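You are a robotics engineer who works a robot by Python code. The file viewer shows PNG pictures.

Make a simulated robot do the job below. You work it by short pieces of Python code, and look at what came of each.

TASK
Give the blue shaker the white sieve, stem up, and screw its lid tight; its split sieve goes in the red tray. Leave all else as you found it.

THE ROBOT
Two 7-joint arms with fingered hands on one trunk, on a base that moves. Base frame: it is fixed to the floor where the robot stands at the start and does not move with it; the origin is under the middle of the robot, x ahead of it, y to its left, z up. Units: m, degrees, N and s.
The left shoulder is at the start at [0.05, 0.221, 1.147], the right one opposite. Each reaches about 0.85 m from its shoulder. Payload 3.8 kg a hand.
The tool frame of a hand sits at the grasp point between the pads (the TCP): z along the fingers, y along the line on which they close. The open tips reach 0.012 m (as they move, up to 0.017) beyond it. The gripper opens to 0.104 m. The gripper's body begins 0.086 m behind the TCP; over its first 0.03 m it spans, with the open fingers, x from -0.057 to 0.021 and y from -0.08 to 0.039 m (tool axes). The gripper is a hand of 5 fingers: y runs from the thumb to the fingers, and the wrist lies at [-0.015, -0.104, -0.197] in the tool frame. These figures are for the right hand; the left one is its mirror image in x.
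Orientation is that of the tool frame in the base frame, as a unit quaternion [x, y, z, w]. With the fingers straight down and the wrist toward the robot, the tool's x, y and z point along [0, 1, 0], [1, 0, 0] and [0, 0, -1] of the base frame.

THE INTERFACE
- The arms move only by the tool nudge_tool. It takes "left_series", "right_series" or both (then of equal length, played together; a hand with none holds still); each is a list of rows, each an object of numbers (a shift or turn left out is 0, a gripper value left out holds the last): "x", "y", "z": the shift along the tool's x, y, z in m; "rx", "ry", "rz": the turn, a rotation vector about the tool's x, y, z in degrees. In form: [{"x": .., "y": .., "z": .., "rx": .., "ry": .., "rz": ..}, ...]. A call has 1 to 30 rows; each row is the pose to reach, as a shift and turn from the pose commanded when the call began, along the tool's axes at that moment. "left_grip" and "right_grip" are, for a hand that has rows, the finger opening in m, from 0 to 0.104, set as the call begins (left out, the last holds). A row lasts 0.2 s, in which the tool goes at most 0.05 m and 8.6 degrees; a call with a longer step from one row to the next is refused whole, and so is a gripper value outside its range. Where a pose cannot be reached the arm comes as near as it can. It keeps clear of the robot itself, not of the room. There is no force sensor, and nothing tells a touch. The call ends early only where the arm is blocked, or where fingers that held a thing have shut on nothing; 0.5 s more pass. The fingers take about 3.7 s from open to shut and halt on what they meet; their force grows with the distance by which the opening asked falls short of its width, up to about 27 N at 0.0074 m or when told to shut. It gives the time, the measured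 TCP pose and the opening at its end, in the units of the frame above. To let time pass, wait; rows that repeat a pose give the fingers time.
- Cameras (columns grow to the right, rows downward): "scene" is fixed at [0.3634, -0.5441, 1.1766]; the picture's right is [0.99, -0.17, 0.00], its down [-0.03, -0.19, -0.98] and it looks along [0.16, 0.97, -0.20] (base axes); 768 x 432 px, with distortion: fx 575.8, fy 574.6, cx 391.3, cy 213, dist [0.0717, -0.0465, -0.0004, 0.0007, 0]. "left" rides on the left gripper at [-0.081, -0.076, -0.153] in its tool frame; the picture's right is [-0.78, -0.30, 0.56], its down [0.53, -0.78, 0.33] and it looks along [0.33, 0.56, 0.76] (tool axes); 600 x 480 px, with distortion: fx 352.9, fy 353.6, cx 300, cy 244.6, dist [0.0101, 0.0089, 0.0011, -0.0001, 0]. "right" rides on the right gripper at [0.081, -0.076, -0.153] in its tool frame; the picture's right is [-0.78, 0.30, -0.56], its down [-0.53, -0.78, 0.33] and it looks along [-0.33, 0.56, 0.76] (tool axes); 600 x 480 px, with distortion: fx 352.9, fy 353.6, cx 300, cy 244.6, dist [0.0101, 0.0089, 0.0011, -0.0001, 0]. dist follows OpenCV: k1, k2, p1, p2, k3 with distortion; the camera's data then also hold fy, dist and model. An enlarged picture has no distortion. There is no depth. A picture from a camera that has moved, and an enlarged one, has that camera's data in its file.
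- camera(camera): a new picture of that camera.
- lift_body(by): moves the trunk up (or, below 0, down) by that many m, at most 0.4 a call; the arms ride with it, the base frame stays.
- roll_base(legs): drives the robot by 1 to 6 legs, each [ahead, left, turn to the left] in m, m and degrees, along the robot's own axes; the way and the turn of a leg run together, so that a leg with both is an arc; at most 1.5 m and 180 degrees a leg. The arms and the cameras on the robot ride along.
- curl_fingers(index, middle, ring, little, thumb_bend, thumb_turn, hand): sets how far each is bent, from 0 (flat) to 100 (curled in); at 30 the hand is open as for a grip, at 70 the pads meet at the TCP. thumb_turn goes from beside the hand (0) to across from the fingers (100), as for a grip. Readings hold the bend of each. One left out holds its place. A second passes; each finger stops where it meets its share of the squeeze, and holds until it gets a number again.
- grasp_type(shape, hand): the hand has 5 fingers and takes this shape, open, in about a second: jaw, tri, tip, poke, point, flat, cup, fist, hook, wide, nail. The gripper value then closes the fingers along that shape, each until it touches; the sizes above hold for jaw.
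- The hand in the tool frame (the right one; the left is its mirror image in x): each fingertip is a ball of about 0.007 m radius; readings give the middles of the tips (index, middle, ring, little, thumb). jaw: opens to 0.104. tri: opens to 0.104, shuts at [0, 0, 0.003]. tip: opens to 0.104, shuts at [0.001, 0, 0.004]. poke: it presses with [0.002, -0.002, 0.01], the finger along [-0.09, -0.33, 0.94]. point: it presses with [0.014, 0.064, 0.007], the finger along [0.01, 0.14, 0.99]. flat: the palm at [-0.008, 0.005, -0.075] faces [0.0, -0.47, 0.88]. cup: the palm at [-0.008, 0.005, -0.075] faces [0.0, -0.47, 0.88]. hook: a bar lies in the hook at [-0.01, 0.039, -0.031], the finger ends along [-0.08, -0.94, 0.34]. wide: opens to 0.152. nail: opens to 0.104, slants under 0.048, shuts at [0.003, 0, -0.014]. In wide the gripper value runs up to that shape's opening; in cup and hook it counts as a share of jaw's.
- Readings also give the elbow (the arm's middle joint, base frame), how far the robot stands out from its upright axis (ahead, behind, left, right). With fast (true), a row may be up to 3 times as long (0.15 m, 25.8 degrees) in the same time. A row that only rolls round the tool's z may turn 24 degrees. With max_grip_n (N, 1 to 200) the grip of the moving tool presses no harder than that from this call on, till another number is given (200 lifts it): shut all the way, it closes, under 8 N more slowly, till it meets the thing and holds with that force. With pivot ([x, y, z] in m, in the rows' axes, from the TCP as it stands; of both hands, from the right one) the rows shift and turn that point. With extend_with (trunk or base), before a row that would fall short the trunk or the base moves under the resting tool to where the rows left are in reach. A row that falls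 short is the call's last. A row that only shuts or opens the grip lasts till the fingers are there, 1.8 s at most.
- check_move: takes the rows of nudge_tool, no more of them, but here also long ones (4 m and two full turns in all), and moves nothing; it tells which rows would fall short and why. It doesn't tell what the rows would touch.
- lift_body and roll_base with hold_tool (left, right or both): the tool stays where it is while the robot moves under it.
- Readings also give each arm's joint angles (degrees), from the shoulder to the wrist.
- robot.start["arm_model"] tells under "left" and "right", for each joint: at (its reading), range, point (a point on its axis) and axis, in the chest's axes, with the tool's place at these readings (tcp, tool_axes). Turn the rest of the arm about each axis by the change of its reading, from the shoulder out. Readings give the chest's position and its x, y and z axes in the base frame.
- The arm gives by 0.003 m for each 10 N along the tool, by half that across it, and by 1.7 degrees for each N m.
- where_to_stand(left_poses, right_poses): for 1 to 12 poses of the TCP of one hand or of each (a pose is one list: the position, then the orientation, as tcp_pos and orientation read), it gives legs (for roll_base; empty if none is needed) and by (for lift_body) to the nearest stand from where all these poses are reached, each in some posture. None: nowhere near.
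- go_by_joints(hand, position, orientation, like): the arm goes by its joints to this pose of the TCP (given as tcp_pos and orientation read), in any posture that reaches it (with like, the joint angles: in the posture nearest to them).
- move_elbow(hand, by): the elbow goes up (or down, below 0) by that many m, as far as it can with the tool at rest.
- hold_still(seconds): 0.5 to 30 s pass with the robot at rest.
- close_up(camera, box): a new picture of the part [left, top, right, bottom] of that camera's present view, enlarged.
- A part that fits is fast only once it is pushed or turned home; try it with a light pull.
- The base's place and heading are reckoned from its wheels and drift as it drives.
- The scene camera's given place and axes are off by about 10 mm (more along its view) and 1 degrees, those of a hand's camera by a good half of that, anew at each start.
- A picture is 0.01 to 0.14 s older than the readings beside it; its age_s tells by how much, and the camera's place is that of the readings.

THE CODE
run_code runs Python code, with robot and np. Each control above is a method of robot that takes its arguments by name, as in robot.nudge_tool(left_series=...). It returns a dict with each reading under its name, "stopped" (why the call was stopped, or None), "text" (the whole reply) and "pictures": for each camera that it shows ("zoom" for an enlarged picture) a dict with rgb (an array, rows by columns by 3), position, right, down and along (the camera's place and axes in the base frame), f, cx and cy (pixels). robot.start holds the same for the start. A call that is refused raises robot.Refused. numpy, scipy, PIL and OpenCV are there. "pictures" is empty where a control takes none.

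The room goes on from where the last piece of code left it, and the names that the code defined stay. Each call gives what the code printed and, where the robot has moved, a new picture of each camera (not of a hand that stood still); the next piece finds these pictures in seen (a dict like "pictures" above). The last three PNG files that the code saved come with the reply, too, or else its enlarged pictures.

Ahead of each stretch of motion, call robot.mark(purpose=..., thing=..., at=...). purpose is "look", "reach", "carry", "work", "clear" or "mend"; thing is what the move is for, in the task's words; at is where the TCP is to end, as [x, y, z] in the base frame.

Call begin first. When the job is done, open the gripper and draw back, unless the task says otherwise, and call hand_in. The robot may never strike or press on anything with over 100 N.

Request:
begin()

```text
The code runs in /workdir/runs/start0.
t: 0.0
left_tcp_pos: [0.4224, 0.2197, 1.0899]
left_orientation: [0.707, 0.707, 0.0, 0.0]
left_width: 0.1035
left_shape: jaw
left_bend: [30.0, 30.0, 30.0, 30.0, 30.0, 97.0]
left_fingertips: [[-0.006, 0.058, 0.0031], [0.0105, 0.0588, 0.004], [0.0288, 0.0591, -0.0003], [0.043, 0.0567, -0.019], [0.0006, -0.0588, 0.0021]]
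left_joint angles: [60.6, 51.6, -18.1, 133.2, 62.2, -115.1, 48.4]
left_elbow: [0.2167, 0.4448, 1.0534]
right_tcp_pos: [0.4184, -0.1024, 1.1131]
right_orientation: [0.707, 0.707, 0.0, 0.0]
right_width: 0.1038
right_shape: jaw
right_bend: [30.0, 30.0, 30.0, 30.0, 30.0, 97.0]
right_fingertips: [[0.0065, 0.0579, 0.0031], [-0.0108, 0.0591, 0.0035], [-0.028, 0.0584, -0.0004], [-0.0431, 0.0571, -0.0189], [-0.0004, -0.0586, 0.0018]]
right_joint angles: [96.9, 44.6, -56.5, 128.1, 71.4, -109.2, 72.4]
right_elbow: [0.2756, -0.4072, 1.1591]
trunk travel left (down, up): [-0.225, 0.231]
robot x, y, heading: [-0.0039, 0.002, -0.1]
stands out: [0.498, 0.316, 0.523, 0.477]
chest position: [0.0108, -0.0011, 1.1526]
chest axes: [[0.99, 0.0, -0.1412], [0.0, 1.0, 0.0], [0.1412, 0.0, 0.99]]
at 0 s; pictures: scene, right, left
```

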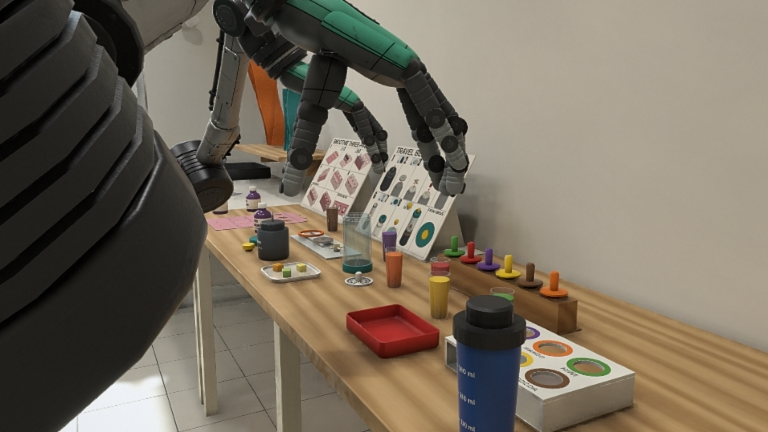

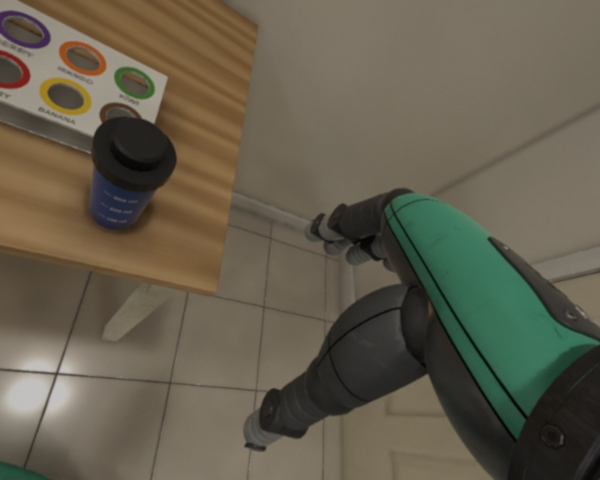

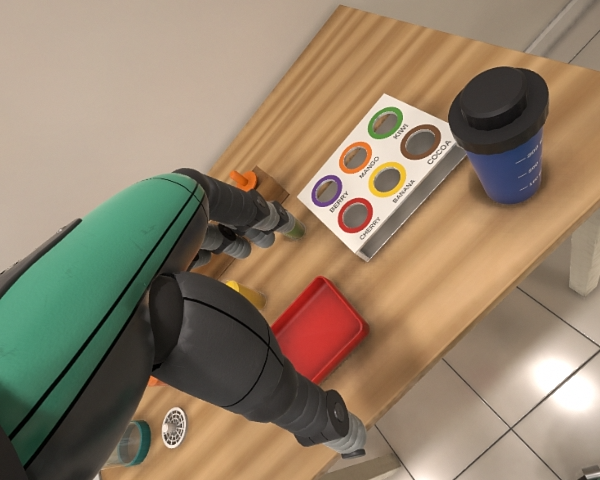

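```python
import json
s=robot.start
print(s.keys())
for k,v in s['pictures'].items():
    print(k,{a:b for a,b in v.items() if a!='rgb'})
print(json.dumps(s['arm_model']))
from PIL import Image
def zoom(cam,box,name):
    r=robot.close_up(camera=cam,box=box)
    p=r['pictures']['zoom']
    Image.fromarray(p['rgb']).save(name)
    print({a:b for a,b in p.items() if a!='rgb'},p['rgb'].shape)
    return p
z1=zoom('scene',[420,280,580,432],'z1.png')
z2=zoom('scene',[315,240,415,300],'z2.png')
z3=zoom('left',[120,380,220,470],'z3.png')
```

```text
dict_keys(['stopped', 'text', 't', 'left_tcp_pos', 'left_orientation', 'left_width', 'left_shape', 'left_bend', 'left_fingertips', 'left_joint angles', 'left_elbow', 'right_tcp_pos', 'right_orientation', 'right_width', 'right_shape', 'right_bend', 'right_fingertips', 'right_joint angles', 'right_elbow', 'trunk travel left (down, up)', 'robot x, y, heading', 'stands out', 'chest position', 'chest axes', 'pictures', 'arm_model'])
scene {'position': array([ 0.3634, -0.5441,  1.1766]), 'right': array([ 0.9858, -0.1679,  0.    ]), 'down': array([-0.0329, -0.1933, -0.9806]), 'along': array([ 0.1646,  0.9667, -0.1961]), 'f': 575.8, 'cx': 391.3, 'cy': 213.0, 'fy': 574.6, 'dist': array([ 0.0717, -0.0465, -0.0004,  0.0007,  0.    ]), 'model': 'radial', 'age_s': 0.052}
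right {'position': array([ 0.3428, -0.0245,  1.2657]), 'right': array([ 0.2967, -0.7767,  0.5557]), 'down': array([-0.777 , -0.5345, -0.3324]), 'along': array([ 0.5553, -0.3332, -0.762 ]), 'f': 352.9, 'cx': 300.0, 'cy': 244.6, 'fy': 353.6, 'dist': array([ 0.0101,  0.0089,  0.0011, -0.0001,  0.    ]), 'model': 'radial', 'age_s': 0.035}
left {'position': array([0.3447, 0.1393, 1.242 ]), 'right': array([-0.2948, -0.7763, -0.5572]), 'down': array([-0.7779,  0.5337, -0.3319]), 'along': array([ 0.555 ,  0.3356, -0.7611]), 'f': 352.9, 'cx': 300.0, 'cy': 244.6, 'fy': 353.6, 'dist': array([ 0.0101,  0.0089,  0.0011, -0.0001,  0.    ]), 'model': 'radial', 'age_s': 0.038}
{"left": {"at": [60.58, 51.59, -18.11, 133.25, 62.15, -115.11, 48.44], "range": [[-66.0, 170.0], [-23.0, 147.0], [-147.0, 147.0], [2.0, 144.0], [-164.0, 164.0], [-115.0, 115.0], [-172.0, 172.0]], "point": [[0.0397, 0.152, 0.0002], [0.0397, 0.2211, 0.0002], [0.0871, 0.2897, -0.0265], [0.2178, 0.4442, -0.0679], [0.2562, 0.386, 0.016], [0.2838, 0.2349, 0.1777], [0.3228, 0.2349, 0.1389]], "axis": [[0.0, -1.0, 0.0], [0.491, 0.0, 0.8712], [-0.5413, -0.7835, 0.3051], [0.4962, -0.5906, -0.6365], [-0.1236, 0.6775, -0.725], [-0.5281, -0.6635, -0.53], [-0.7083, -0.0002, 0.7059]], "slides": [false, false, false, false, false, false, false], "tcp": [0.415, 0.2199, -0.0029], "tool_axes": [[-0.0003, 1.0, 0.0], [0.99, 0.0003, 0.1408], [0.1408, 0.0, -0.99]]}, "right": {"at": [96.95, 44.6, -56.48, 128.08, 71.39, -109.17, 72.41], "range": [[-66.0, 170.0], [-23.0, 147.0], [-147.0, 147.0], [2.0, 144.0], [-164.0, 164.0], [-115.0, 115.0], [-172.0, 172.0]], "point": [[0.0397, -0.1521, 0.0002], [0.0397, -0.2211, 0.0002], [0.1016, -0.2827, 0.0078], [0.2613, -0.4086, 0.0437], [0.2839, -0.3197, 0.1026], [0.2769, -0.1189, 0.1994], [0.3159, -0.1189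, 0.1606]], "axis": [[0.0, -1.0, 0.0], [0.1212, 0.0, -0.9926], [0.7068, -0.7022, 0.0863], [-0.486, -0.3933, 0.7805], [-0.0312, 0.9003, 0.4342], [0.6727, -0.3024, 0.6753], [0.7085, 0.0001, -0.7057]], "slides": [false, false, false, false, false, false, false], "tcp": [0.4081, -0.1038, 0.0189], "tool_axes": [[0.0, 1.0, 0.0002], [0.99, -0.0001, 0.1411], [0.1411, 0.0002, -0.99]]}}
{'position': array([ 0.3634, -0.5441,  1.1766]), 'right': array([ 0.9858, -0.1679,  0.    ]), 'down': array([-0.0329, -0.1933, -0.9806]), 'along': array([ 0.1646,  0.9667, -0.1961]), 'f': 1660.8, 'cx': 73.2, 'cy': -192.2, 'age_s': 0.052} (435, 768, 3)
{'position': array([ 0.3634, -0.5441,  1.1766]), 'right': array([ 0.9858, -0.1679,  0.    ]), 'down': array([-0.0329, -0.1933, -0.9806]), 'along': array([ 0.1646,  0.9667, -0.1961]), 'f': 4175.2, 'cx': 574.2, 'cy': -195.9, 'age_s': 0.052} (435, 768, 3)
{'position': array([0.3447, 0.1393, 1.242 ]), 'right': array([-0.2948, -0.7763, -0.5572]), 'down': array([-0.7779,  0.5337, -0.3319]), 'along': array([ 0.555 ,  0.3356, -0.7611]), 'f': 1899.5, 'cx': 994.9, 'cy': -721.9, 'age_s': 0.038} (479, 600, 3)
at 0 s; pictures: z1.png, z2.png, z3.png
```

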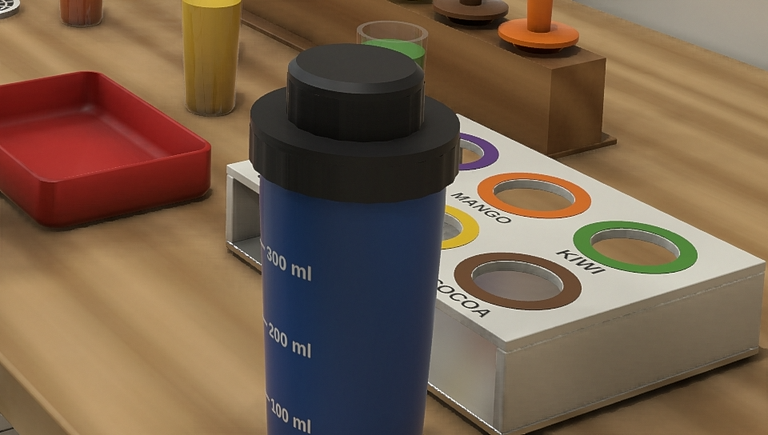

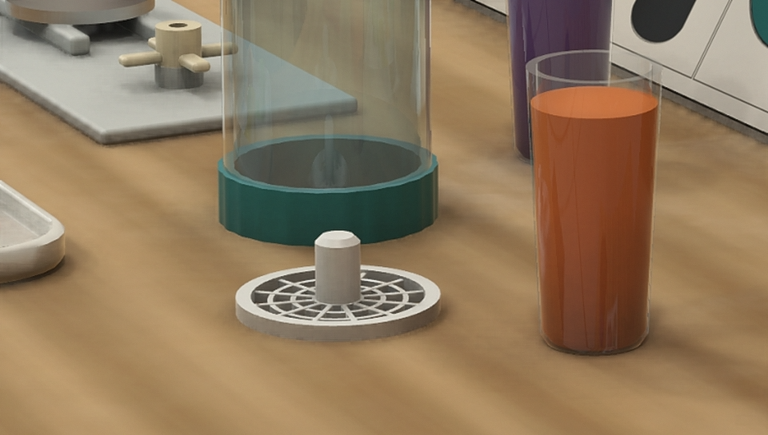

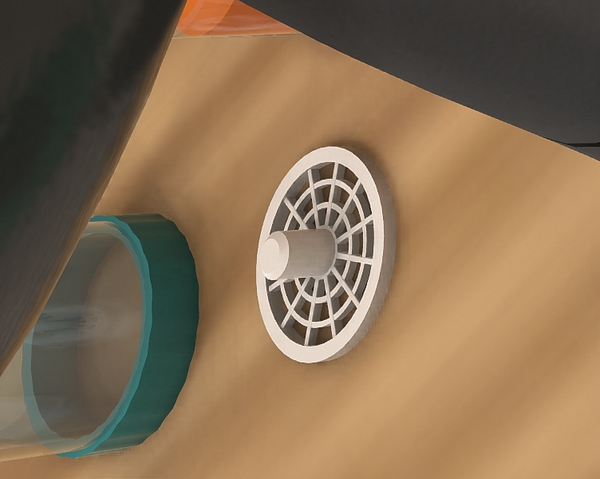

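```python
import cv2
from scipy.spatial.transform import Rotation as R
np.set_printoptions(precision=4,suppress=True)
def zoom(cam,box,name=None):
    r=robot.close_up(camera=cam,box=box)
    p=r['pictures']['zoom']
    if name: Image.fromarray(p['rgb']).save(name)
    return p
def ray(p,u,v):
    fx=p['f'];fy=p.get('fy',fx)
    if 'dist' in p:
        K=np.array([[fx,0,p['cx']],[0,fy,p['cy']],[0,0,1.]])
        x,y=cv2.undistortPoints(np.array([[[u,v]]],float),K,np.array(p['dist'],float))[0,0]
    else:
        x,y=(u-p['cx'])/fx,(v-p['cy'])/fy
    d=x*np.array(p['right'])+y*np.array(p['down'])+np.array(p['along'])
    return np.array(p['position']),d/np.linalg.norm(d)
def proj(p,X):
    X=np.atleast_2d(X)-np.array(p['position'])
    c=np.stack([X@np.array(p['right']),X@np.array(p['down']),X@np.array(p['along'])],1)
    fx=p['f'];fy=p.get('fy',fx)
    K=np.array([[fx,0,p['cx']],[0,fy,p['cy']],[0,0,1.]])
    return cv2.projectPoints(c,np.zeros(3),np.zeros(3),K,np.array(p.get('dist',np.zeros(5)),float))[0][:,0]
def onz(p,u,v,z):
    o,d=ray(p,u,v);return o+d*(z-o[2])/d[2]
def tri(*obs):
    A=np.zeros((3,3));b=np.zeros(3);rs=[]
    for p,u,v in obs:
        o,d=ray(p,u,v);M=np.eye(3)-np.outer(d,d);A+=M;b+=M@o;rs.append((o,M))
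    X=np.linalg.solve(A,b)
    return X,[round(float(np.linalg.norm(M@(X-o))),4) for o,M in rs]
S0=robot.start['pictures']
z4=zoom('left',[430,55,570,215],'z4.png')
z5=zoom('right',[60,105,210,240],'z5.png')
z6=zoom('left',[250,80,480,400],'z6.png')
print(tri((z2,337,237),(z3,272,256)))
```

```text
(array([0.5063, 0.7063, 0.7893]), [0.0057, 0.0057])
at 0 s; pictures: z4.png, z5.png, z6.png
```

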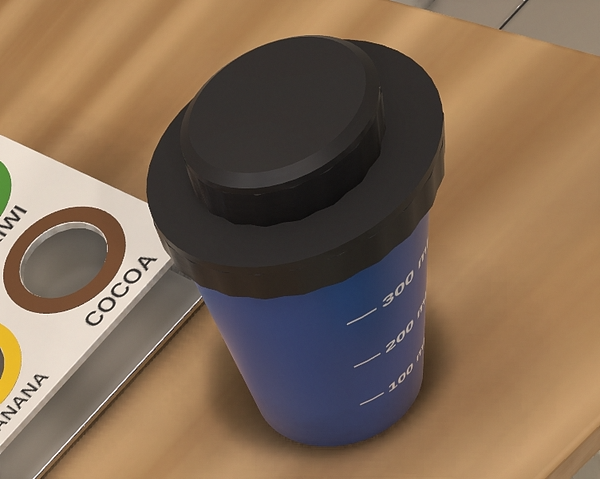

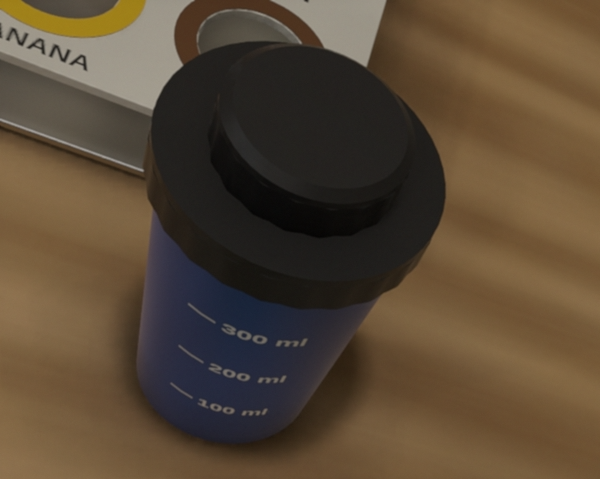

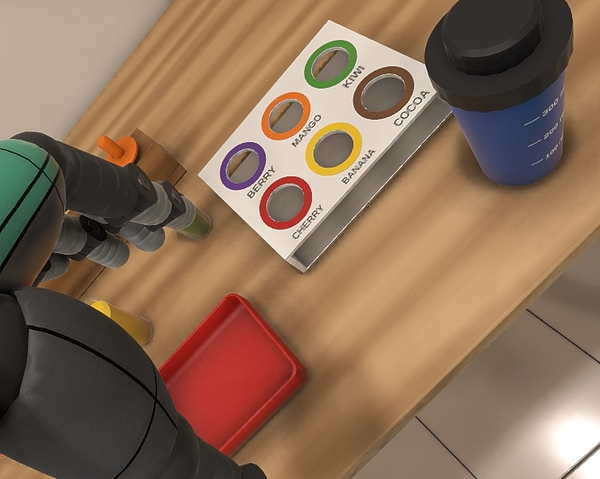

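```python
print('captop',tri((z1,356,67),(z4,274,105),(z5,316,116)),tri((z4,274,105),(z5,316,116)))
print('300',tri((z4,347,325),(z5,188,305)),tri((z4,376,311),(z5,215,323)))
print('200',tri((z4,354,367),(z5,179,346)))
print('100',tri((z4,360,405),(z5,171,383)))
pr=S0['right'];pl=S0['left'];ps=S0['scene']
print('kiwi',tri((z1,635,247),(z6,330,65),(pr,134,82)),tri((z6,330,65),(pr,134,82)))
print('mango',tri((z1,535,195),(z6,286,116),(pr,82,58)),tri((z6,286,116),(pr,82,58)))
z7=zoom('right',[0,0,280,310],'z7.png')
z8=zoom('scene',[330,230,650,432],'z8.png')
z9=zoom('left',[300,0,600,300],'z9.png')
```

```text
captop (array([0.5733, 0.039 , 0.9516]), [0.0008, 0.0035, 0.0042]) (array([0.5753, 0.0388, 0.9484]), [0.0038, 0.0038])
300 (array([0.5438, 0.0454, 0.8683]), [0.0026, 0.0026]) (array([0.5429, 0.0362, 0.8684]), [0.0022, 0.0022])
200 (array([0.5454, 0.045 , 0.8356]), [0.0024, 0.0024])
100 (array([0.5473, 0.0447, 0.8016]), [0.0022, 0.0022])
kiwi (array([0.7413, 0.1192, 0.8237]), [0.0011, 0.0043, 0.0053]) (array([0.7511, 0.1204, 0.8124]), [0.0044, 0.0044])
mango (array([0.721 , 0.1814, 0.8234]), [0.001, 0.0049, 0.0057]) (array([0.7315, 0.1845, 0.8109]), [0.0048, 0.0048])
at 0 s; pictures: z7.png, z8.png, z9.png
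```

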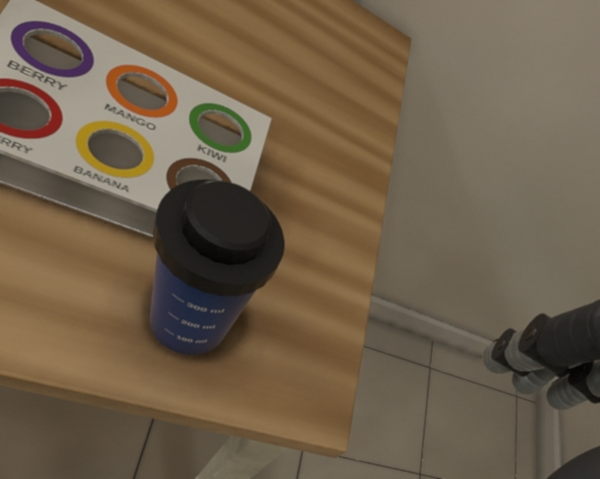

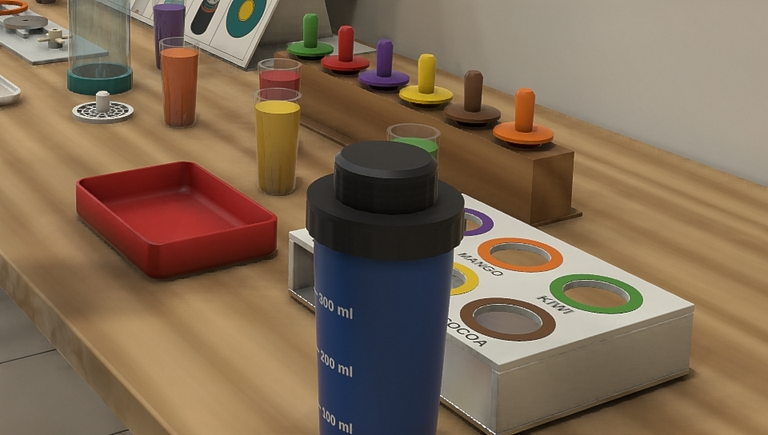

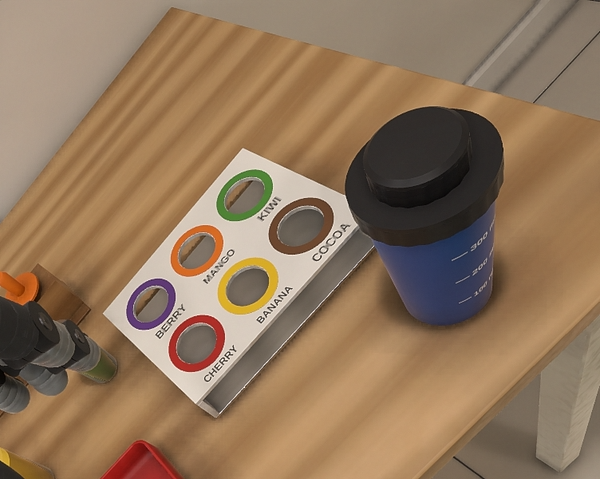

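```python
a1=zoom('scene',[490,310,650,432],'a1.png')
a2=zoom('left',[290,85,470,270],'a2.png')
a3=zoom('right',[0,0,180,145],'a3.png')
```

```text
at 0 s; pictures: a1.png, a2.png, a3.png
```

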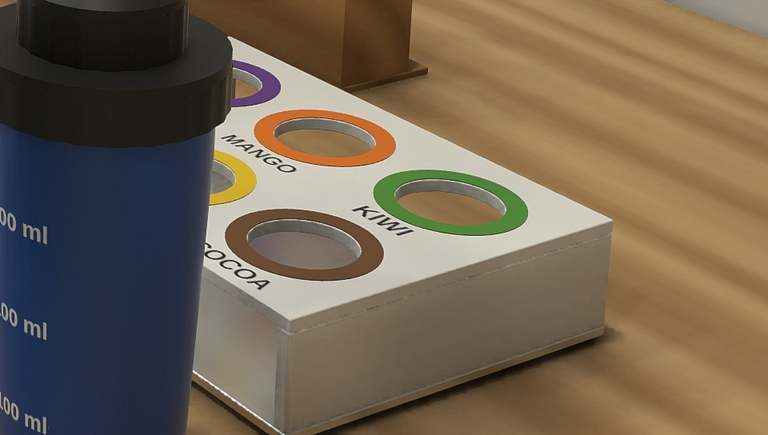

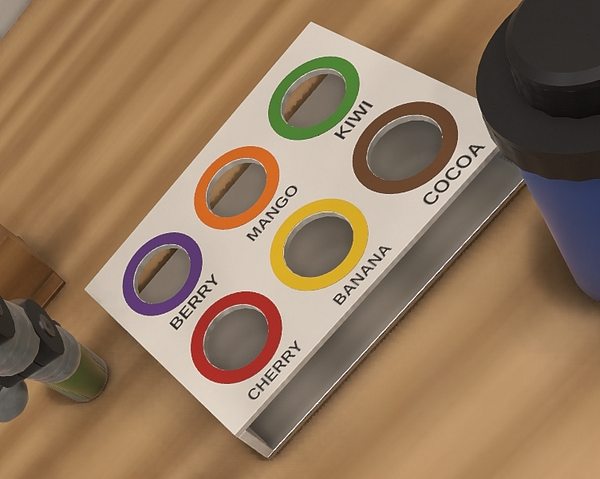

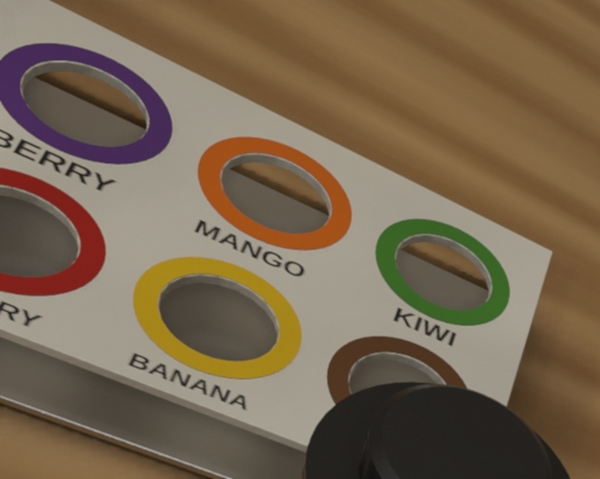

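```python
def pose(r,h): return np.array(r[h+'_tcp_pos']),R.from_quat(r[h+'_orientation']).as_matrix()
def tips(r,h):
    p,M=pose(r,h);return p+np.array(r[h+'_fingertips'])@M.T
def drawtips(p,T,name):
    im=p['rgb'].copy()
    for X in T:
        u=proj(p,X)[0];d=(X-p['position'])@p['along']
        cv2.circle(im,(int(round(u[0])),int(round(u[1]))),int(p['f']*0.007/d),(255,0,0),1)
    Image.fromarray(im).save(name)
b1=zoom('scene',[265,110,485,215]);drawtips(b1,np.vstack([tips(s,'left'),tips(s,'right')]),'b1.png')
b2=zoom('left',[170,180,400,480]);drawtips(b2,tips(s,'left'),'b2.png')
b3=zoom('right',[200,180,430,480]);drawtips(b3,tips(s,'right'),'b3.png')
```

```text
at 0 s; pictures: b1.png, b2.png, b3.png
```

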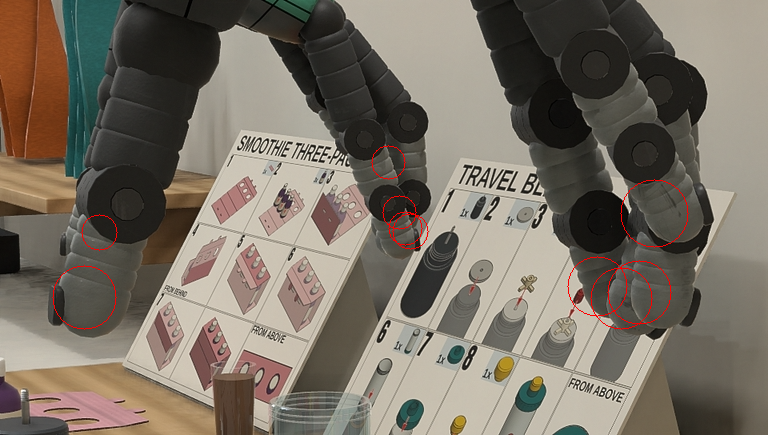

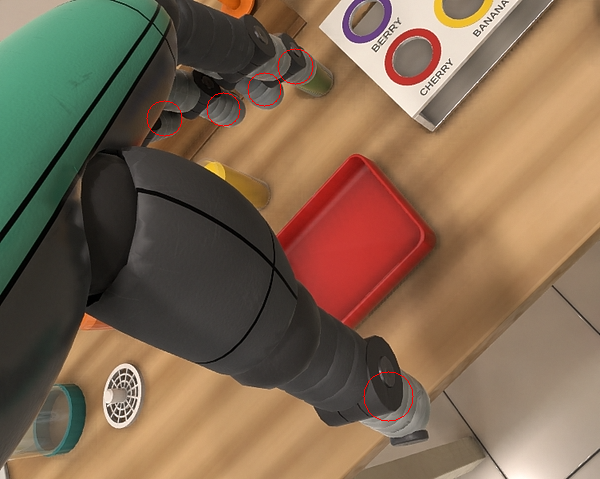

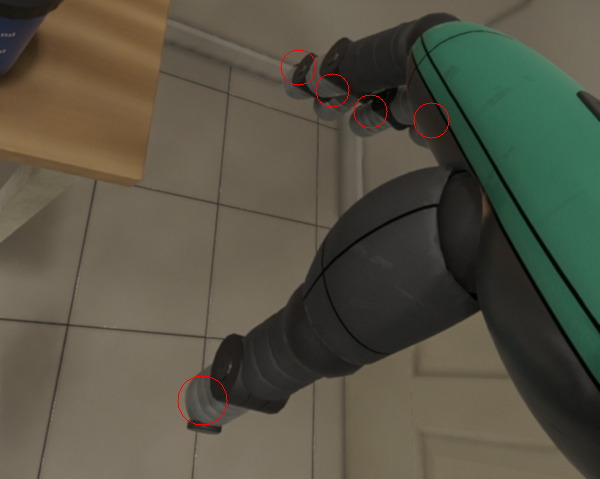

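```python
from scipy.optimize import least_squares
CAL={c:np.zeros(6) for c in ['scene','left','right']}
def corr(p,cam,cal=None):
    e=(cal or CAL)[cam]
    M=np.stack([p['right'],p['down'],p['along']],1)
    M2=M@R.from_rotvec(e[:3]).as_matrix()
    q=dict(p);q['position']=np.array(p['position'])+M@e[3:];q['right'],q['down'],q['along']=M2.T
    return q
OBS=[] # (name or known xyz, cam, pic, u, v, sigma_px)
def ob(n,*l):
    for cam,p,u,v,sg in l: OBS.append((n,cam,p,u,v,sg))
ob('kiwi',('scene',a1,451,202,1.5),('left',a2,313.5,98,1.5),('right',a3,443,272,1.5))
ob('mango',('scene',a1,325,138,1.5),('left',a2,236.5,187.5,1.5),('right',a3,275,193,1.5))
ob('berry',('left',a2,162,274,1.5),('right',a3,84,103,2))
ob('banana',('left',a2,319,244.5,1.5),('right',a3,217.5,317,1.5))
ob('cocoa',('scene',a1,304,245,1.5),('left',a2,405,147,1.5))
ob('rackA',('scene',a1,612,220,1.5),('left',a2,311,22,1.5),('right',a3,552,252,1.5))
ob('rackC',('scene',z1,226,165,2),('left',a2,236,435,1.5))
ob('rackCb',('scene',z1,226,250,2),('left',a2,268,458,2))
ob('tabfar',('left',z9,172,7,1.5),('right',z7,411,40,1.5))
ob('stem',('scene',z2,337.5,236,2),('left',z3,271,256,2))
ob('sievec',('scene',z2,338,294,2),('left',z3,320,254,2))
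ob('t300',('left',z4,347,325,1.5),('right',z5,188,305,1.5))
ob('t200',('left',z4,354,367,1.5),('right',z5,179,346,1.5))
ob('t100',('left',z4,360,405,1.5),('right',z5,171,383,1.5))
ob('captop',('scene',z1,356,66,2),('left',z4,274,105,3),('right',z5,316,116,3))
TL,TR=tips(s,'left'),tips(s,'right')
ob(TR[4],('scene',b1,92,305,6),('right',b3,210,403,6))
ob(TR[3],('scene',b1,668,212,8))
ob(TL[0],('scene',b1,402,241,6))
ob(TL[4],('left',b2,404,410,6));ob(TL[1],('left',b2,270,92,5));ob(TL[2],('left',b2,227,111,5))
ob(TR[0],('right',b3,301,82,5));ob(TR[1],('right',b3,330,104,5));ob(TR[2],('right',b3,367,122,5))
LEVEL=[['kiwi','mango','berry','banana','cocoa','rackA','rackC']]
PTS={}
def ba():
    names=sorted({o[0] for o in OBS if isinstance(o[0],str)})
    x0=[CAL[c] for c in CAL]
    for n in names:
        x0.append(tri(*[(corr(o[2],o[1]),o[3],o[4]) for o in OBS if isinstance(o[0],str) and o[0]==n])[0])
    x0=np.concatenate(x0)
    def un(x): return {c:x[6*i:6*i+6] for i,c in enumerate(CAL)},{n:x[18+3*i:21+3*i] for i,n in enumerate(names)}
    def f(x):
        cal,P=un(x);r=[]
        for n,cam,p,u,v,sg in OBS:
            X=P[n] if isinstance(n,str) else n
            r+=list((proj(corr(p,cam,cal),X)[0]-[u,v])/sg)
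        for c in cal:
            k=1 if c=='scene' else .55
            r+=list(cal[c][:3]/np.radians(.7*k))+list(cal[c][3:]/(np.array([.007,.007,.012])*k))
        for L in LEVEL:
            zz=np.array([P[n][2] for n in L]);r+=list((zz-zz.mean())/.0004)
        return np.array(r)
    so=least_squares(f,x0,x_scale=.01,loss='soft_l1')
    cal,P=un(so.x);CAL.update(cal);PTS.update(P)
    sd=np.sqrt(np.diag(np.linalg.inv(so.jac.T@so.jac)))
    for c in cal: print(c,np.degrees(cal[c][:3]),cal[c][3:])
    for i,n in enumerate(names): print(n,P[n],sd[18+3*i:21+3*i])
    print('rms',np.sqrt(np.mean(so.fun**2)),np.abs(so.fun).max())
    return so
so=ba()
```

```text
scene [0.486  0.9715 0.3302] [-0.0098  0.0024  0.0066]
left [-0.0223  0.0462  0.2131] [-0.0026 -0.0003  0.005 ]
right [0.5333 0.0516 0.3005] [-0.0003 -0.0033 -0.008 ]
banana [0.6561 0.1653 0.8261] [0.0033 0.0022 0.004 ]
berry [0.705  0.2499 0.8261] [0.0038 0.0029 0.004 ]
captop [0.5752 0.0451 0.954 ] [0.002  0.0014 0.0023]
cocoa [0.6759 0.1022 0.8262] [0.0033 0.002  0.004 ]
kiwi [0.7448 0.124  0.8261] [0.004  0.0021 0.004 ]
mango [0.7249 0.1869 0.8261] [0.0039 0.0024 0.004 ]
rackA [0.7957 0.0994 0.8261] [0.0046 0.0022 0.004 ]
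rackC [0.5843 0.2525 0.8262] [0.0027 0.0027 0.004 ]
rackCb [0.5865 0.2544 0.778 ] [0.0032 0.0034 0.0049]
sievec [0.5119 0.6969 0.7814] [0.0041 0.0128 0.008 ]
stem [0.5123 0.6971 0.8001] [0.0041 0.0129 0.0078]
t100 [0.5462 0.0512 0.8125] [0.0028 0.0016 0.005 ]
t200 [0.5445 0.0515 0.8455] [0.0026 0.0015 0.0044]
t300 [0.543  0.0518 0.8773] [0.0025 0.0014 0.004 ]
tabfar [1.152  0.0544 0.7771] [0.019  0.0035 0.0115]
rms 0.4256016924094533 1.4040941786684122
at 0 s; pictures: none, as the robot has not moved
```

```python
def circ(c,r,z,n=180):
    a=np.linspace(0,2*np.pi,n);return np.stack([c[0]+r*np.cos(a),c[1]+r*np.sin(a),np.full(n,z)],1)
def overlay(p,cam,curves,name,gain=1.0):
    q=corr(p,cam);im=np.clip(255*(p['rgb']/255.)**(1/gain),0,255).astype(np.uint8)
    for C in curves:
        for u,v in proj(q,C):
            if 0<=u<im.shape[1]-1 and 0<=v<im.shape[0]-1: im[int(round(v)),int(round(u))]=(255,255,0)
    Image.fromarray(im).save(name)
C=np.array([.5752,.0451])
def side(p,cam,u,v,c):
    o,d=ray(corr(p,cam),u,v);t=((c-o[:2])@d[:2])/(d[:2]@d[:2]);X=o+t*d
    return round(float(np.linalg.norm(X[:2]-c)),4),round(float(X[2]),4)
for uv in [(288,72),(424,72),(288,115),(422,115),(250,115),(461,122),(251,160),(459,168),(260,190),(444,195),(267,430),(423,430)]:
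    print(uv,side(z1,'scene',*uv,C))
cs=[circ(C,.0245,.952),circ(C,.0245,.934),circ(C,.039,.934),circ(C,.039,.915),circ(C,.0285,.775)]
overlay(z1,'scene',cs,'o1.png',1.6);overlay(z4,'left',cs,'o2.png',1.6);overlay(z5,'right',cs,'o3.png',1.6)
W=PTS['stem'][:2]
for uv in [(236,294),(441,294),(236,311),(315,242),(361,242),(315,298)]: print('sieve',uv,side(z2,'scene',*uv,W))
print('tray',[onz(corr(z8,'scene'),*uv,.775) for uv in [(78,214),(156,279),(276,255)]])
print('traytop',[onz(corr(z8,'scene'),*uv,.80) for uv in [(76,181),(156,248),(278,220),(188,161)]])
print('traytopL',[onz(corr(z6,'left'),*uv,.80) for uv in [(233,290),(299,372)]])
print('table corner',onz(corr(z7,'right'),347,449,.775),onz(corr(z7,'right'),0,374,.775),onz(corr(pl,'left'),370,420,.775))
print('yellow',onz(corr(z8,'scene'),277,186,.775),'orange',onz(corr(z2,'scene'),595,338,.775),'jar',onz(corr(z2,'scene'),328,215,.775))
```

```text
(288, 72) (0.026, 0.9503)
(424, 72) (0.0258, 0.9534)
(288, 115) (0.0256, 0.9326)
(422, 115) (0.0257, 0.936)
(250, 115) (0.0404, 0.9323)
(461, 122) (0.0404, 0.9347)
(251, 160) (0.0397, 0.9136)
(459, 168) (0.0404, 0.916)
(260, 190) (0.0359, 0.901)
(444, 195) (0.0352, 0.9042)
(267, 430) (0.0311, 0.7971)
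(423, 430) (0.0309, 0.8036)
sieve (236, 294) (0.0317, 0.7823)
sieve (441, 294) (0.0316, 0.7809)
sieve (236, 311) (0.0318, 0.7768)
sieve (315, 242) (0.0071, 0.7982)
sieve (361, 242) (0.007, 0.7979)
sieve (315, 298) (0.0074, 0.7802)
tray [array([0.4571, 0.4385, 0.775 ]), array([0.4994, 0.3046, 0.775 ]), array([0.5965, 0.3285, 0.775 ])]
traytop [array([0.457 , 0.4488, 0.8   ]), array([0.4991, 0.3026, 0.8   ]), array([0.5998, 0.3361, 0.8   ]), array([0.5581, 0.4785, 0.8   ])]
traytopL [array([0.6021, 0.3222, 0.8   ]), array([0.4962, 0.293 , 0.8   ])]
table corner [ 0.5503 -0.1346  0.775 ] [0.467  0.1213 0.775 ] [0.3988 0.3436 0.775 ]
yellow [0.6358 0.4688 0.775 ] orange [0.5855 0.6582 0.775 ] jar [0.5227 0.8046 0.775 ]
at 0 s; pictures: o1.png, o2.png, o3.png
```

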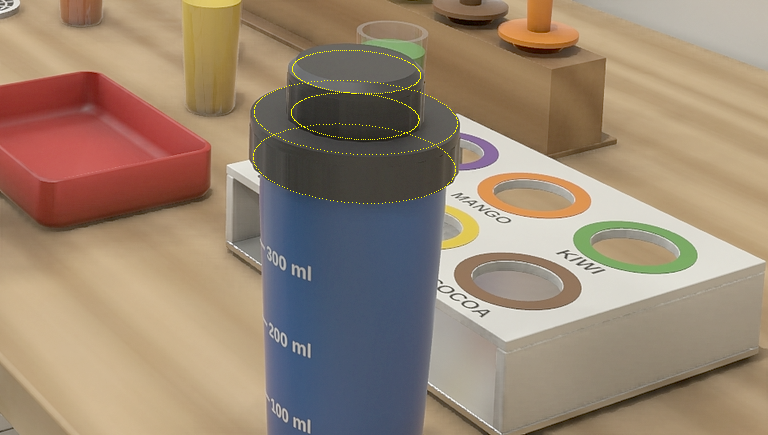

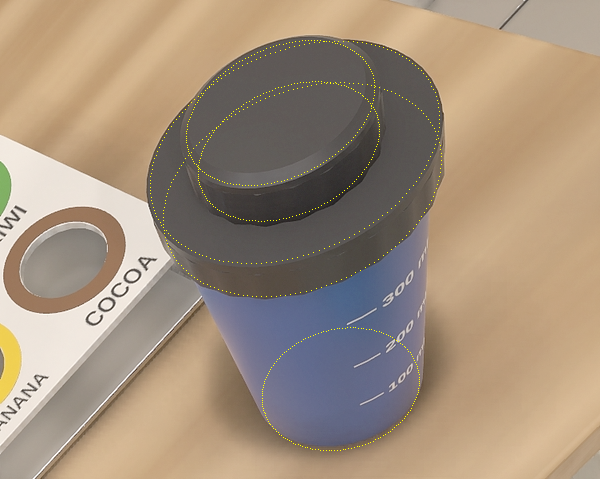

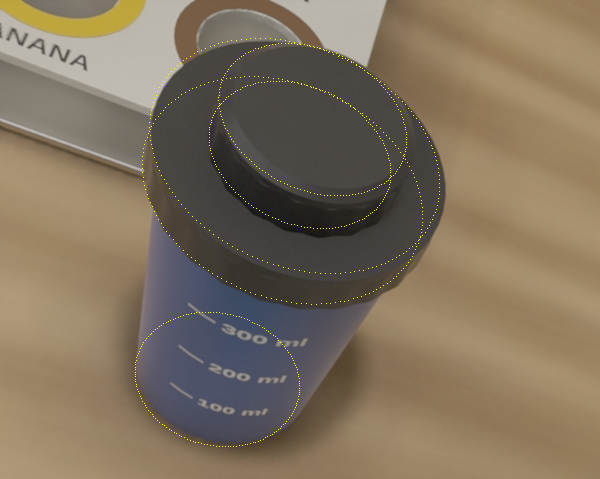

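```python
R0=np.array([[0,1,0],[1,0,0],[0,0,-1.]]).T
def Rz(d): return R.from_euler('z',d,degrees=True).as_matrix()
def down(psi): return Rz(psi)@R0
def sideR(phi,tilt=0):
    z=np.array([np.cos(np.radians(phi)),np.sin(np.radians(phi)),0]);x=np.array([0,0,1.]);M=np.stack([x,np.cross(z,x),z],1)
    return M@R.from_euler('y',-tilt,degrees=True).as_matrix()
CMD={h:(np.array(s[h+'_tcp_pos']),R0.copy()) for h in ['left','right']}
def rows(h,poses):
    p0,M0=CMD[h];out=[]
    for p,M in poses:
        d=M0.T@(np.array(p)-p0);rv=np.degrees(R.from_matrix(M0.T@M).as_rotvec())
        out.append(dict(x=float(d[0]),y=float(d[1]),z=float(d[2]),rx=float(rv[0]),ry=float(rv[1]),rz=float(rv[2])))
    return out
def chk(h,poses):
    try:
        r=robot.check_move(**{h+'_series':rows(h,poses)});print(r['text']);return r
    except robot.Refused as e: print('refused',e)
P=lambda c,z:np.array([c[0],c[1],z])
r=chk('left',[(P(C,1.0),down(-60))]+[(P(C,.926),down(a)) for a in range(-60,-181,-10)])
print(r.keys())
r=chk('left',[(P(C,1.0),down(-60))]+[(P(C,.926),down(a)) for a in range(-60,141,10)])
for phi in [45,60,75,90]:
    M=sideR(phi);print(phi);chk('right',[(P(C,.85)-.10*M[:,2],M),(P(C,.85),M)])
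for a in [-30,0,30,45]:
    print('sieve',a);chk('left',[(P(W,.95),down(a)),(P(W,.793),down(a))])
```

```text
left hand would fall short: row 11, 12, 13, 14 (row 11: the arm is stretched; short by 0.002 m and 11.0 degrees; no clear posture reaches the last pose from here; it does with the base 0.1 m ahead and 0.0 to the left; it does with the tool turned by [0.0, -30.0, 0.0] degrees about the base axes; with extend_with the robot looks for a place from which the rows are in reach)
left fingertips at the last pose, as now bent (base frame): [[0.516, 0.051, 0.924], [0.515, 0.034, 0.923], [0.514, 0.017, 0.927], [0.517, 0.002, 0.946], [0.633, 0.045, 0.925]]
dict_keys(['stopped', 'text', 'left hand would fall short', 'left fingertips at the last pose, as now bent (base frame)', 'pictures'])
left hand would fall short: row 21, 22 (row 21: joint 2, 3, 6 at its end (1 is at the shoulder); short by 0.002 m and 11.0 degrees; no clear posture reaches the last pose from here; it does with the base 0.1 m ahead and 0.0 to the left; it does with the tool turned by [-19.0, -23.0, 0.0] degrees about the base axes; with extend_with the robot looks for a place from which the rows are in reach)
left fingertips at the last pose, as now bent (base frame): [[0.534, 0.087, 0.924], [0.522, 0.075, 0.923], [0.51, 0.063, 0.927], [0.503, 0.049, 0.946], [0.62, 0.007, 0.925]]
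45
right hand would fall short: row 2 (row 2: joint 7 at its end (1 is at the shoulder); short by 0.039 m and 0.0 degrees; another posture of the arm reaches the last pose; with extend_with the robot looks for a place from which the rows are in reach)
right fingertips at the last pose, as now bent (base frame): [[0.618, 0.005, 0.856], [0.619, 0.005, 0.839], [0.616, 0.002, 0.822], [0.602, -0.01, 0.807], [0.534, 0.087, 0.85]]
60
every row is in reach
right fingertips at the last pose, as now bent (base frame): [[0.626, 0.017, 0.856], [0.628, 0.018, 0.839], [0.626, 0.014, 0.822], [0.615, -0.001, 0.807], [0.525, 0.075, 0.85]]
75
every row is in reach
right fingertips at the last pose, as now bent (base frame): [[0.631, 0.032, 0.856], [0.633, 0.032, 0.839], [0.632, 0.028, 0.822], [0.625, 0.011, 0.807], [0.518, 0.061, 0.85]]
90
every row is in reach
right fingertips at the last pose, as now bent (base frame): [[0.633, 0.047, 0.856], [0.634, 0.048, 0.839], [0.634, 0.044, 0.822], [0.632, 0.025, 0.807], [0.516, 0.046, 0.85]]
sieve -30
left hand would fall short: row 1, 2 (row 1: the arm is stretched; short by 0.038 m and 2.0 degrees; the last pose is in reach with the trunk moved by -0.2 m; with extend_with the robot looks for a place from which the rows are in reach)
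left fingertips at the last pose, as now bent (base frame): [[0.558, 0.663, 0.791], [0.568, 0.677, 0.79], [0.577, 0.692, 0.794], [0.582, 0.706, 0.813], [0.46, 0.727, 0.792]]
sieve 0
left hand would fall short: row 2 (row 2: the arm is stretched; short by 0.016 m and 0.0 degrees; the last pose is in reach with the trunk moved by -0.15 m; with extend_with the robot looks for a place from which the rows are in reach)
left fingertips at the last pose, as now bent (base frame): [[0.569, 0.691, 0.791], [0.57, 0.708, 0.79], [0.571, 0.725, 0.794], [0.568, 0.74, 0.813], [0.452, 0.697, 0.792]]
sieve 30
every row is in reach
left fingertips at the last pose, as now bent (base frame): [[0.564, 0.721, 0.791], [0.557, 0.736, 0.79], [0.549, 0.752, 0.794], [0.539, 0.763, 0.813], [0.46, 0.668, 0.792]]
sieve 45
every row is in reach
left fingertips at the last pose, as now bent (base frame): [[0.556, 0.734, 0.791], [0.545, 0.747, 0.79], [0.534, 0.76, 0.794], [0.521, 0.768, 0.813], [0.47, 0.656, 0.792]]
at 0 s; pictures: scene
```

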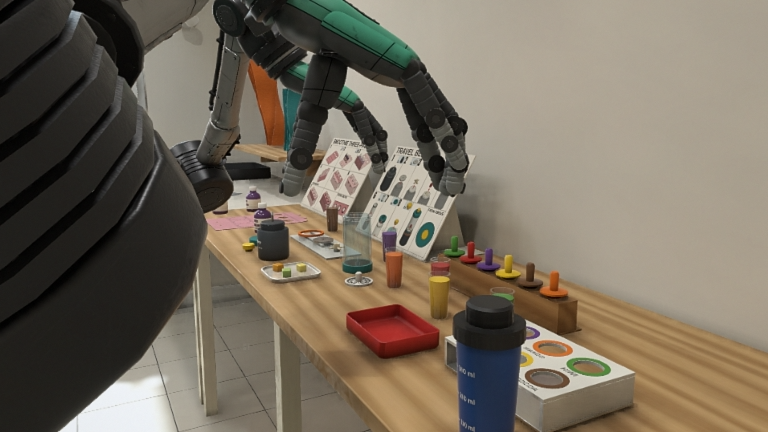

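```python
from scipy.spatial.transform import Slerp
from math import comb
def bez(pts,t):
    n=len(pts)-1;return sum(comb(n,i)*(1-t)**(n-i)*t**i*np.array(p,float) for i,p in enumerate(pts))
def ease(t,a=.25):
    # trapezoid speed profile
    v=1/(1-a)
    return v*t*t/(2*a) if t<a else (1-v*(1-t)**2/(2*a) if t>1-a else v*(t-a/2))
def curve(h,ctrl,M1,n,r0=0.,r1=1.,start=None,a=.25):
    p0,M0=start or CMD[h]
    sl=Slerp([0,1],R.from_matrix([M0,M1]));out=[]
    ts=np.linspace(0,1,400);B=np.array([bez([p0]+list(ctrl),t) for t in ts])
    L=np.r_[0,np.cumsum(np.linalg.norm(np.diff(B,axis=0),axis=1))]+ts*1e-9
    for i in range(1,n+1):
        e=ease(i/n,a);t=np.interp(e*L[-1],L,ts)
        out.append((bez([p0]+list(ctrl),t),sl(float(np.clip((e-r0)/(r1-r0),0,1))).as_matrix()))
    return out
def steps(h,poses):
    q=[CMD[h]]+list(poses)
    return max(np.linalg.norm(b[0]-a[0]) for a,b in zip(q,q[1:])),max(np.degrees(R.from_matrix(a[1].T@b[1]).magnitude()) for a,b in zip(q,q[1:]))
LAST={}
def report(r,hands=('left','right')):
    global LAST;LAST=r
    print('t',r['t'],'stopped',r['stopped'],'chest',r.get('chest position'))
    for h in hands:
        p,M=pose(r,h)
        print(h,p,'err mm',np.round((p-CMD[h][0])*1000,1),'rot err',np.round(np.degrees(R.from_matrix(M@CMD[h][1].T).as_rotvec()),1),'w',r[h+'_width'],'q',r[h+'_joint angles'],'elbow',r[h+'_elbow'])
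        print('   bend',r[h+'_bend'],'tips',r[h+'_fingertips'])
def go(left=None,right=None,**kw):
    a={}
    if left: a['left_series']=rows('left',left)
    if right: a['right_series']=rows('right',right)
    r=robot.nudge_tool(**a,**kw)
    if left: CMD['left']=(np.array(left[-1][0]),left[-1][1])
    if right: CMD['right']=(np.array(right[-1][0]),right[-1][1])
    report(r)
    if r['stopped']: print(r['text'])
    return r
MR=sideR(65);GR=P(C,.868)+.003*MR[:,2]
preR=GR-.085*MR[:,2]
pathR=curve('right',[preR-.07*MR[:,2]+[0,0,.01],preR],MR,19)
pathL=curve('left',[P(C,1.08),P(C,.995)],down(-115),19)
print(steps('right',pathR),steps('left',pathL))
r=robot.check_move(left_series=rows('left',pathL+[(P(C,.926),down(-115))]+[(P(C,.926),down(a)) for a in (-70,-25,20,65,85)]),right_series=rows('right',pathR+[(GR,MR)]*6));print(r['text'])
```

```text
(np.float64(0.020685250524135588), np.float64(6.504215220238413)) (np.float64(0.019016142765747365), np.float64(8.070175438596499))
every row is in reach
left fingertips at the last pose, as now bent (base frame): [[0.585, 0.103, 0.924], [0.569, 0.105, 0.923], [0.552, 0.108, 0.927], [0.536, 0.106, 0.946], [0.569, -0.013, 0.925]]
right fingertips at the last pose, as now bent (base frame): [[0.63, 0.025, 0.874], [0.631, 0.025, 0.857], [0.629, 0.021, 0.84], [0.62, 0.005, 0.825], [0.523, 0.073, 0.868]]
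at 0 s; pictures: scene
```

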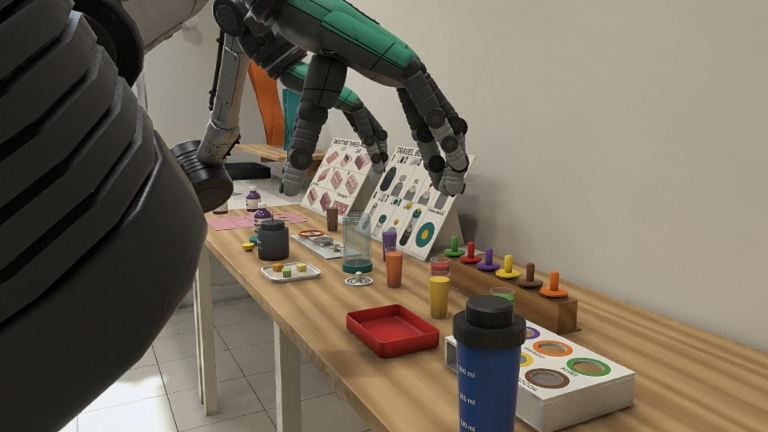

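```python
robot.mark(purpose='reach',thing='blue shaker and its lid',at=P(C,.926).tolist())
r=robot.grasp_type(shape='tri',hand='left');report(r)
r=go(left=pathL,right=pathR)
```

```text
t 0.9 stopped None chest [0.0107, -0.0011, 1.1526]
left [0.4223 0.2197 1.0899] err mm [-0.1  0.   0. ] rot err [0. 0. 0.] w 0.102 q [60.6, 51.6, -18.1, 133.3, 62.1, -115.1, 48.5] elbow [0.2167, 0.4448, 1.0534]
   bend [31.0, 30.0, 93.0, 92.0, 30.0, 97.0] tips [[-0.0088, 0.0582, 0.0032], [0.0089, 0.0588, 0.0044], [0.0239, -0.0066, -0.0506], [0.0373, -0.0078, -0.0556], [0.0006, -0.0588, 0.0021]]
right [ 0.4184 -0.1024  1.1132] err mm [0.  0.  0.1] rot err [0. 0. 0.] w 0.1038 q [96.9, 44.6, -56.5, 128.1, 71.4, -109.2, 72.4] elbow [0.2756, -0.4072, 1.1591]
   bend [30.0, 30.0, 30.0, 30.0, 30.0, 97.0] tips [[0.0065, 0.0579, 0.0031], [-0.0108, 0.0591, 0.0035], [-0.028, 0.0584, -0.0004], [-0.0431, 0.0571, -0.0189], [-0.0004, -0.0586, 0.0018]]
t 5.2 stopped None chest [0.0106, -0.0013, 1.1528]
left [0.5757 0.0444 0.9954] err mm [ 0.5 -0.7  0.4] rot err [0.1 0.1 0. ] w 0.102 q [87.3, 11.5, -52.1, 47.7, 94.8, -102.6, -77.6] elbow [0.3367, 0.2567, 1.1122]
   bend [31.0, 30.0, 95.0, 96.0, 30.0, 97.0] tips [[-0.0088, 0.0582, 0.0032], [0.0089, 0.0588, 0.0044], [0.0243, -0.0075, -0.054], [0.037, -0.008, -0.0608], [-0.001, -0.0606, 0.0015]]
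right [ 0.5404 -0.0313  0.8678] err mm [-0.1 -2.1 -0.2] rot err [0.2 0.  0.2] w 0.1039 q [7.4, 23.0, -27.6, 103.3, -38.1, -2.7, 148.1] elbow [0.0726, -0.3217, 0.8735]
   bend [30.0, 30.0, 30.0, 30.0, 30.0, 97.0] tips [[0.0065, 0.0579, 0.0031], [-0.0108, 0.0591, 0.0035], [-0.028, 0.0584, -0.0004], [-0.0431, 0.0571, -0.0189], [-0.0004, -0.0586, 0.0018]]
at 5 s; pictures: scene, right, left
```

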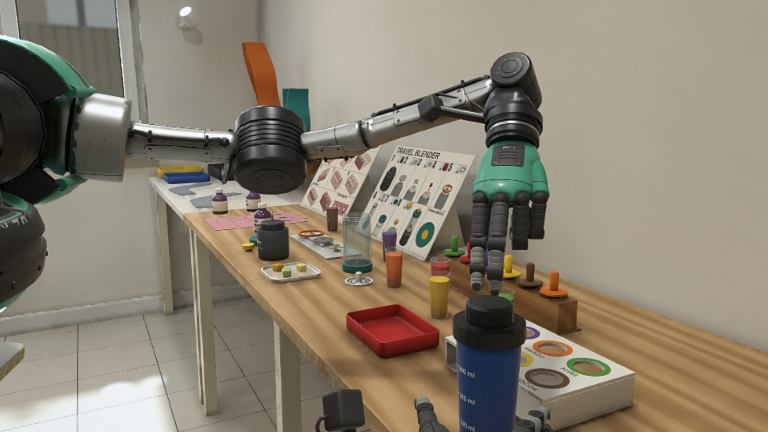

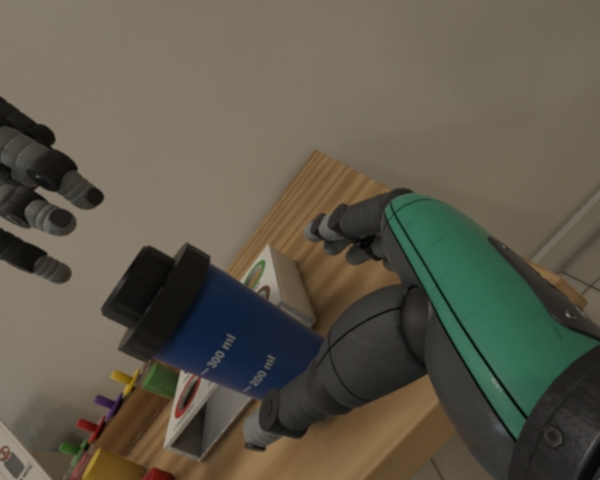

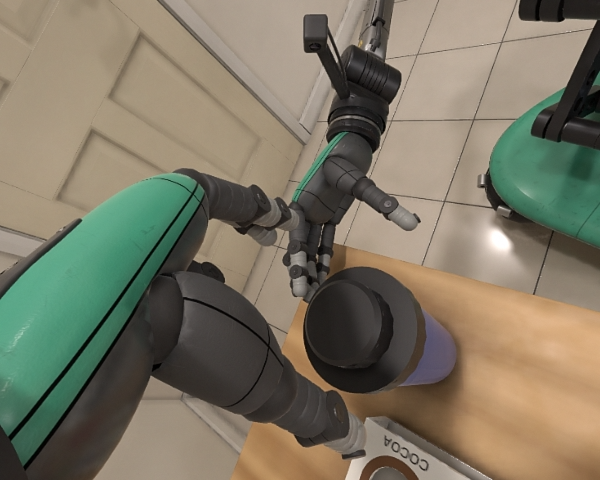

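```python
S1=dict(seen);r1=LAST
c1=zoom('left',[280,230,480,480]);c2=zoom('right',[20,150,340,470]);c3=zoom('scene',[400,200,600,360])
cs=[circ(C,.0258,.952),circ(C,.0258,.934),circ(C,.040,.934),circ(C,.040,.915),circ(C,.029,.777)]
overlay(c1,'left',cs,'o1.png',1.6);overlay(c2,'right',cs,'o2.png',1.6);overlay(c3,'scene',cs,'o3.png',1.6)
for n in ['t300','t200','rackA','rackC','rackCb','tabfar']: print(n,proj(corr(c2,'right'),PTS[n]))
print(proj(corr(c2,'right'),tips(r1,'left')),proj(corr(c3,'scene'),tips(r1,'left')))
```

```text
t300 [[326.7868 344.4365]]
t200 [[388.3139 369.6328]]
rackA [[416.2915 147.0002]]
rackC [[257.4382 456.5524]]
rackCb [[316.8625 476.5357]]
tabfar [[486.5589   6.1891]]
[[103.0163 111.3511]
 [142.4454  73.2782]
 [  9.9212  35.7814]
 [ 16.2313   6.4993]
 [ 99.4492 191.1809]] [[325.1167 231.6106]
 [373.2216 238.9182]
 [429.7664  50.5849]
 [463.2576  35.0832]
 [371.0307 147.7434]]
at 5 s; pictures: o1.png, o2.png, o3.png
```

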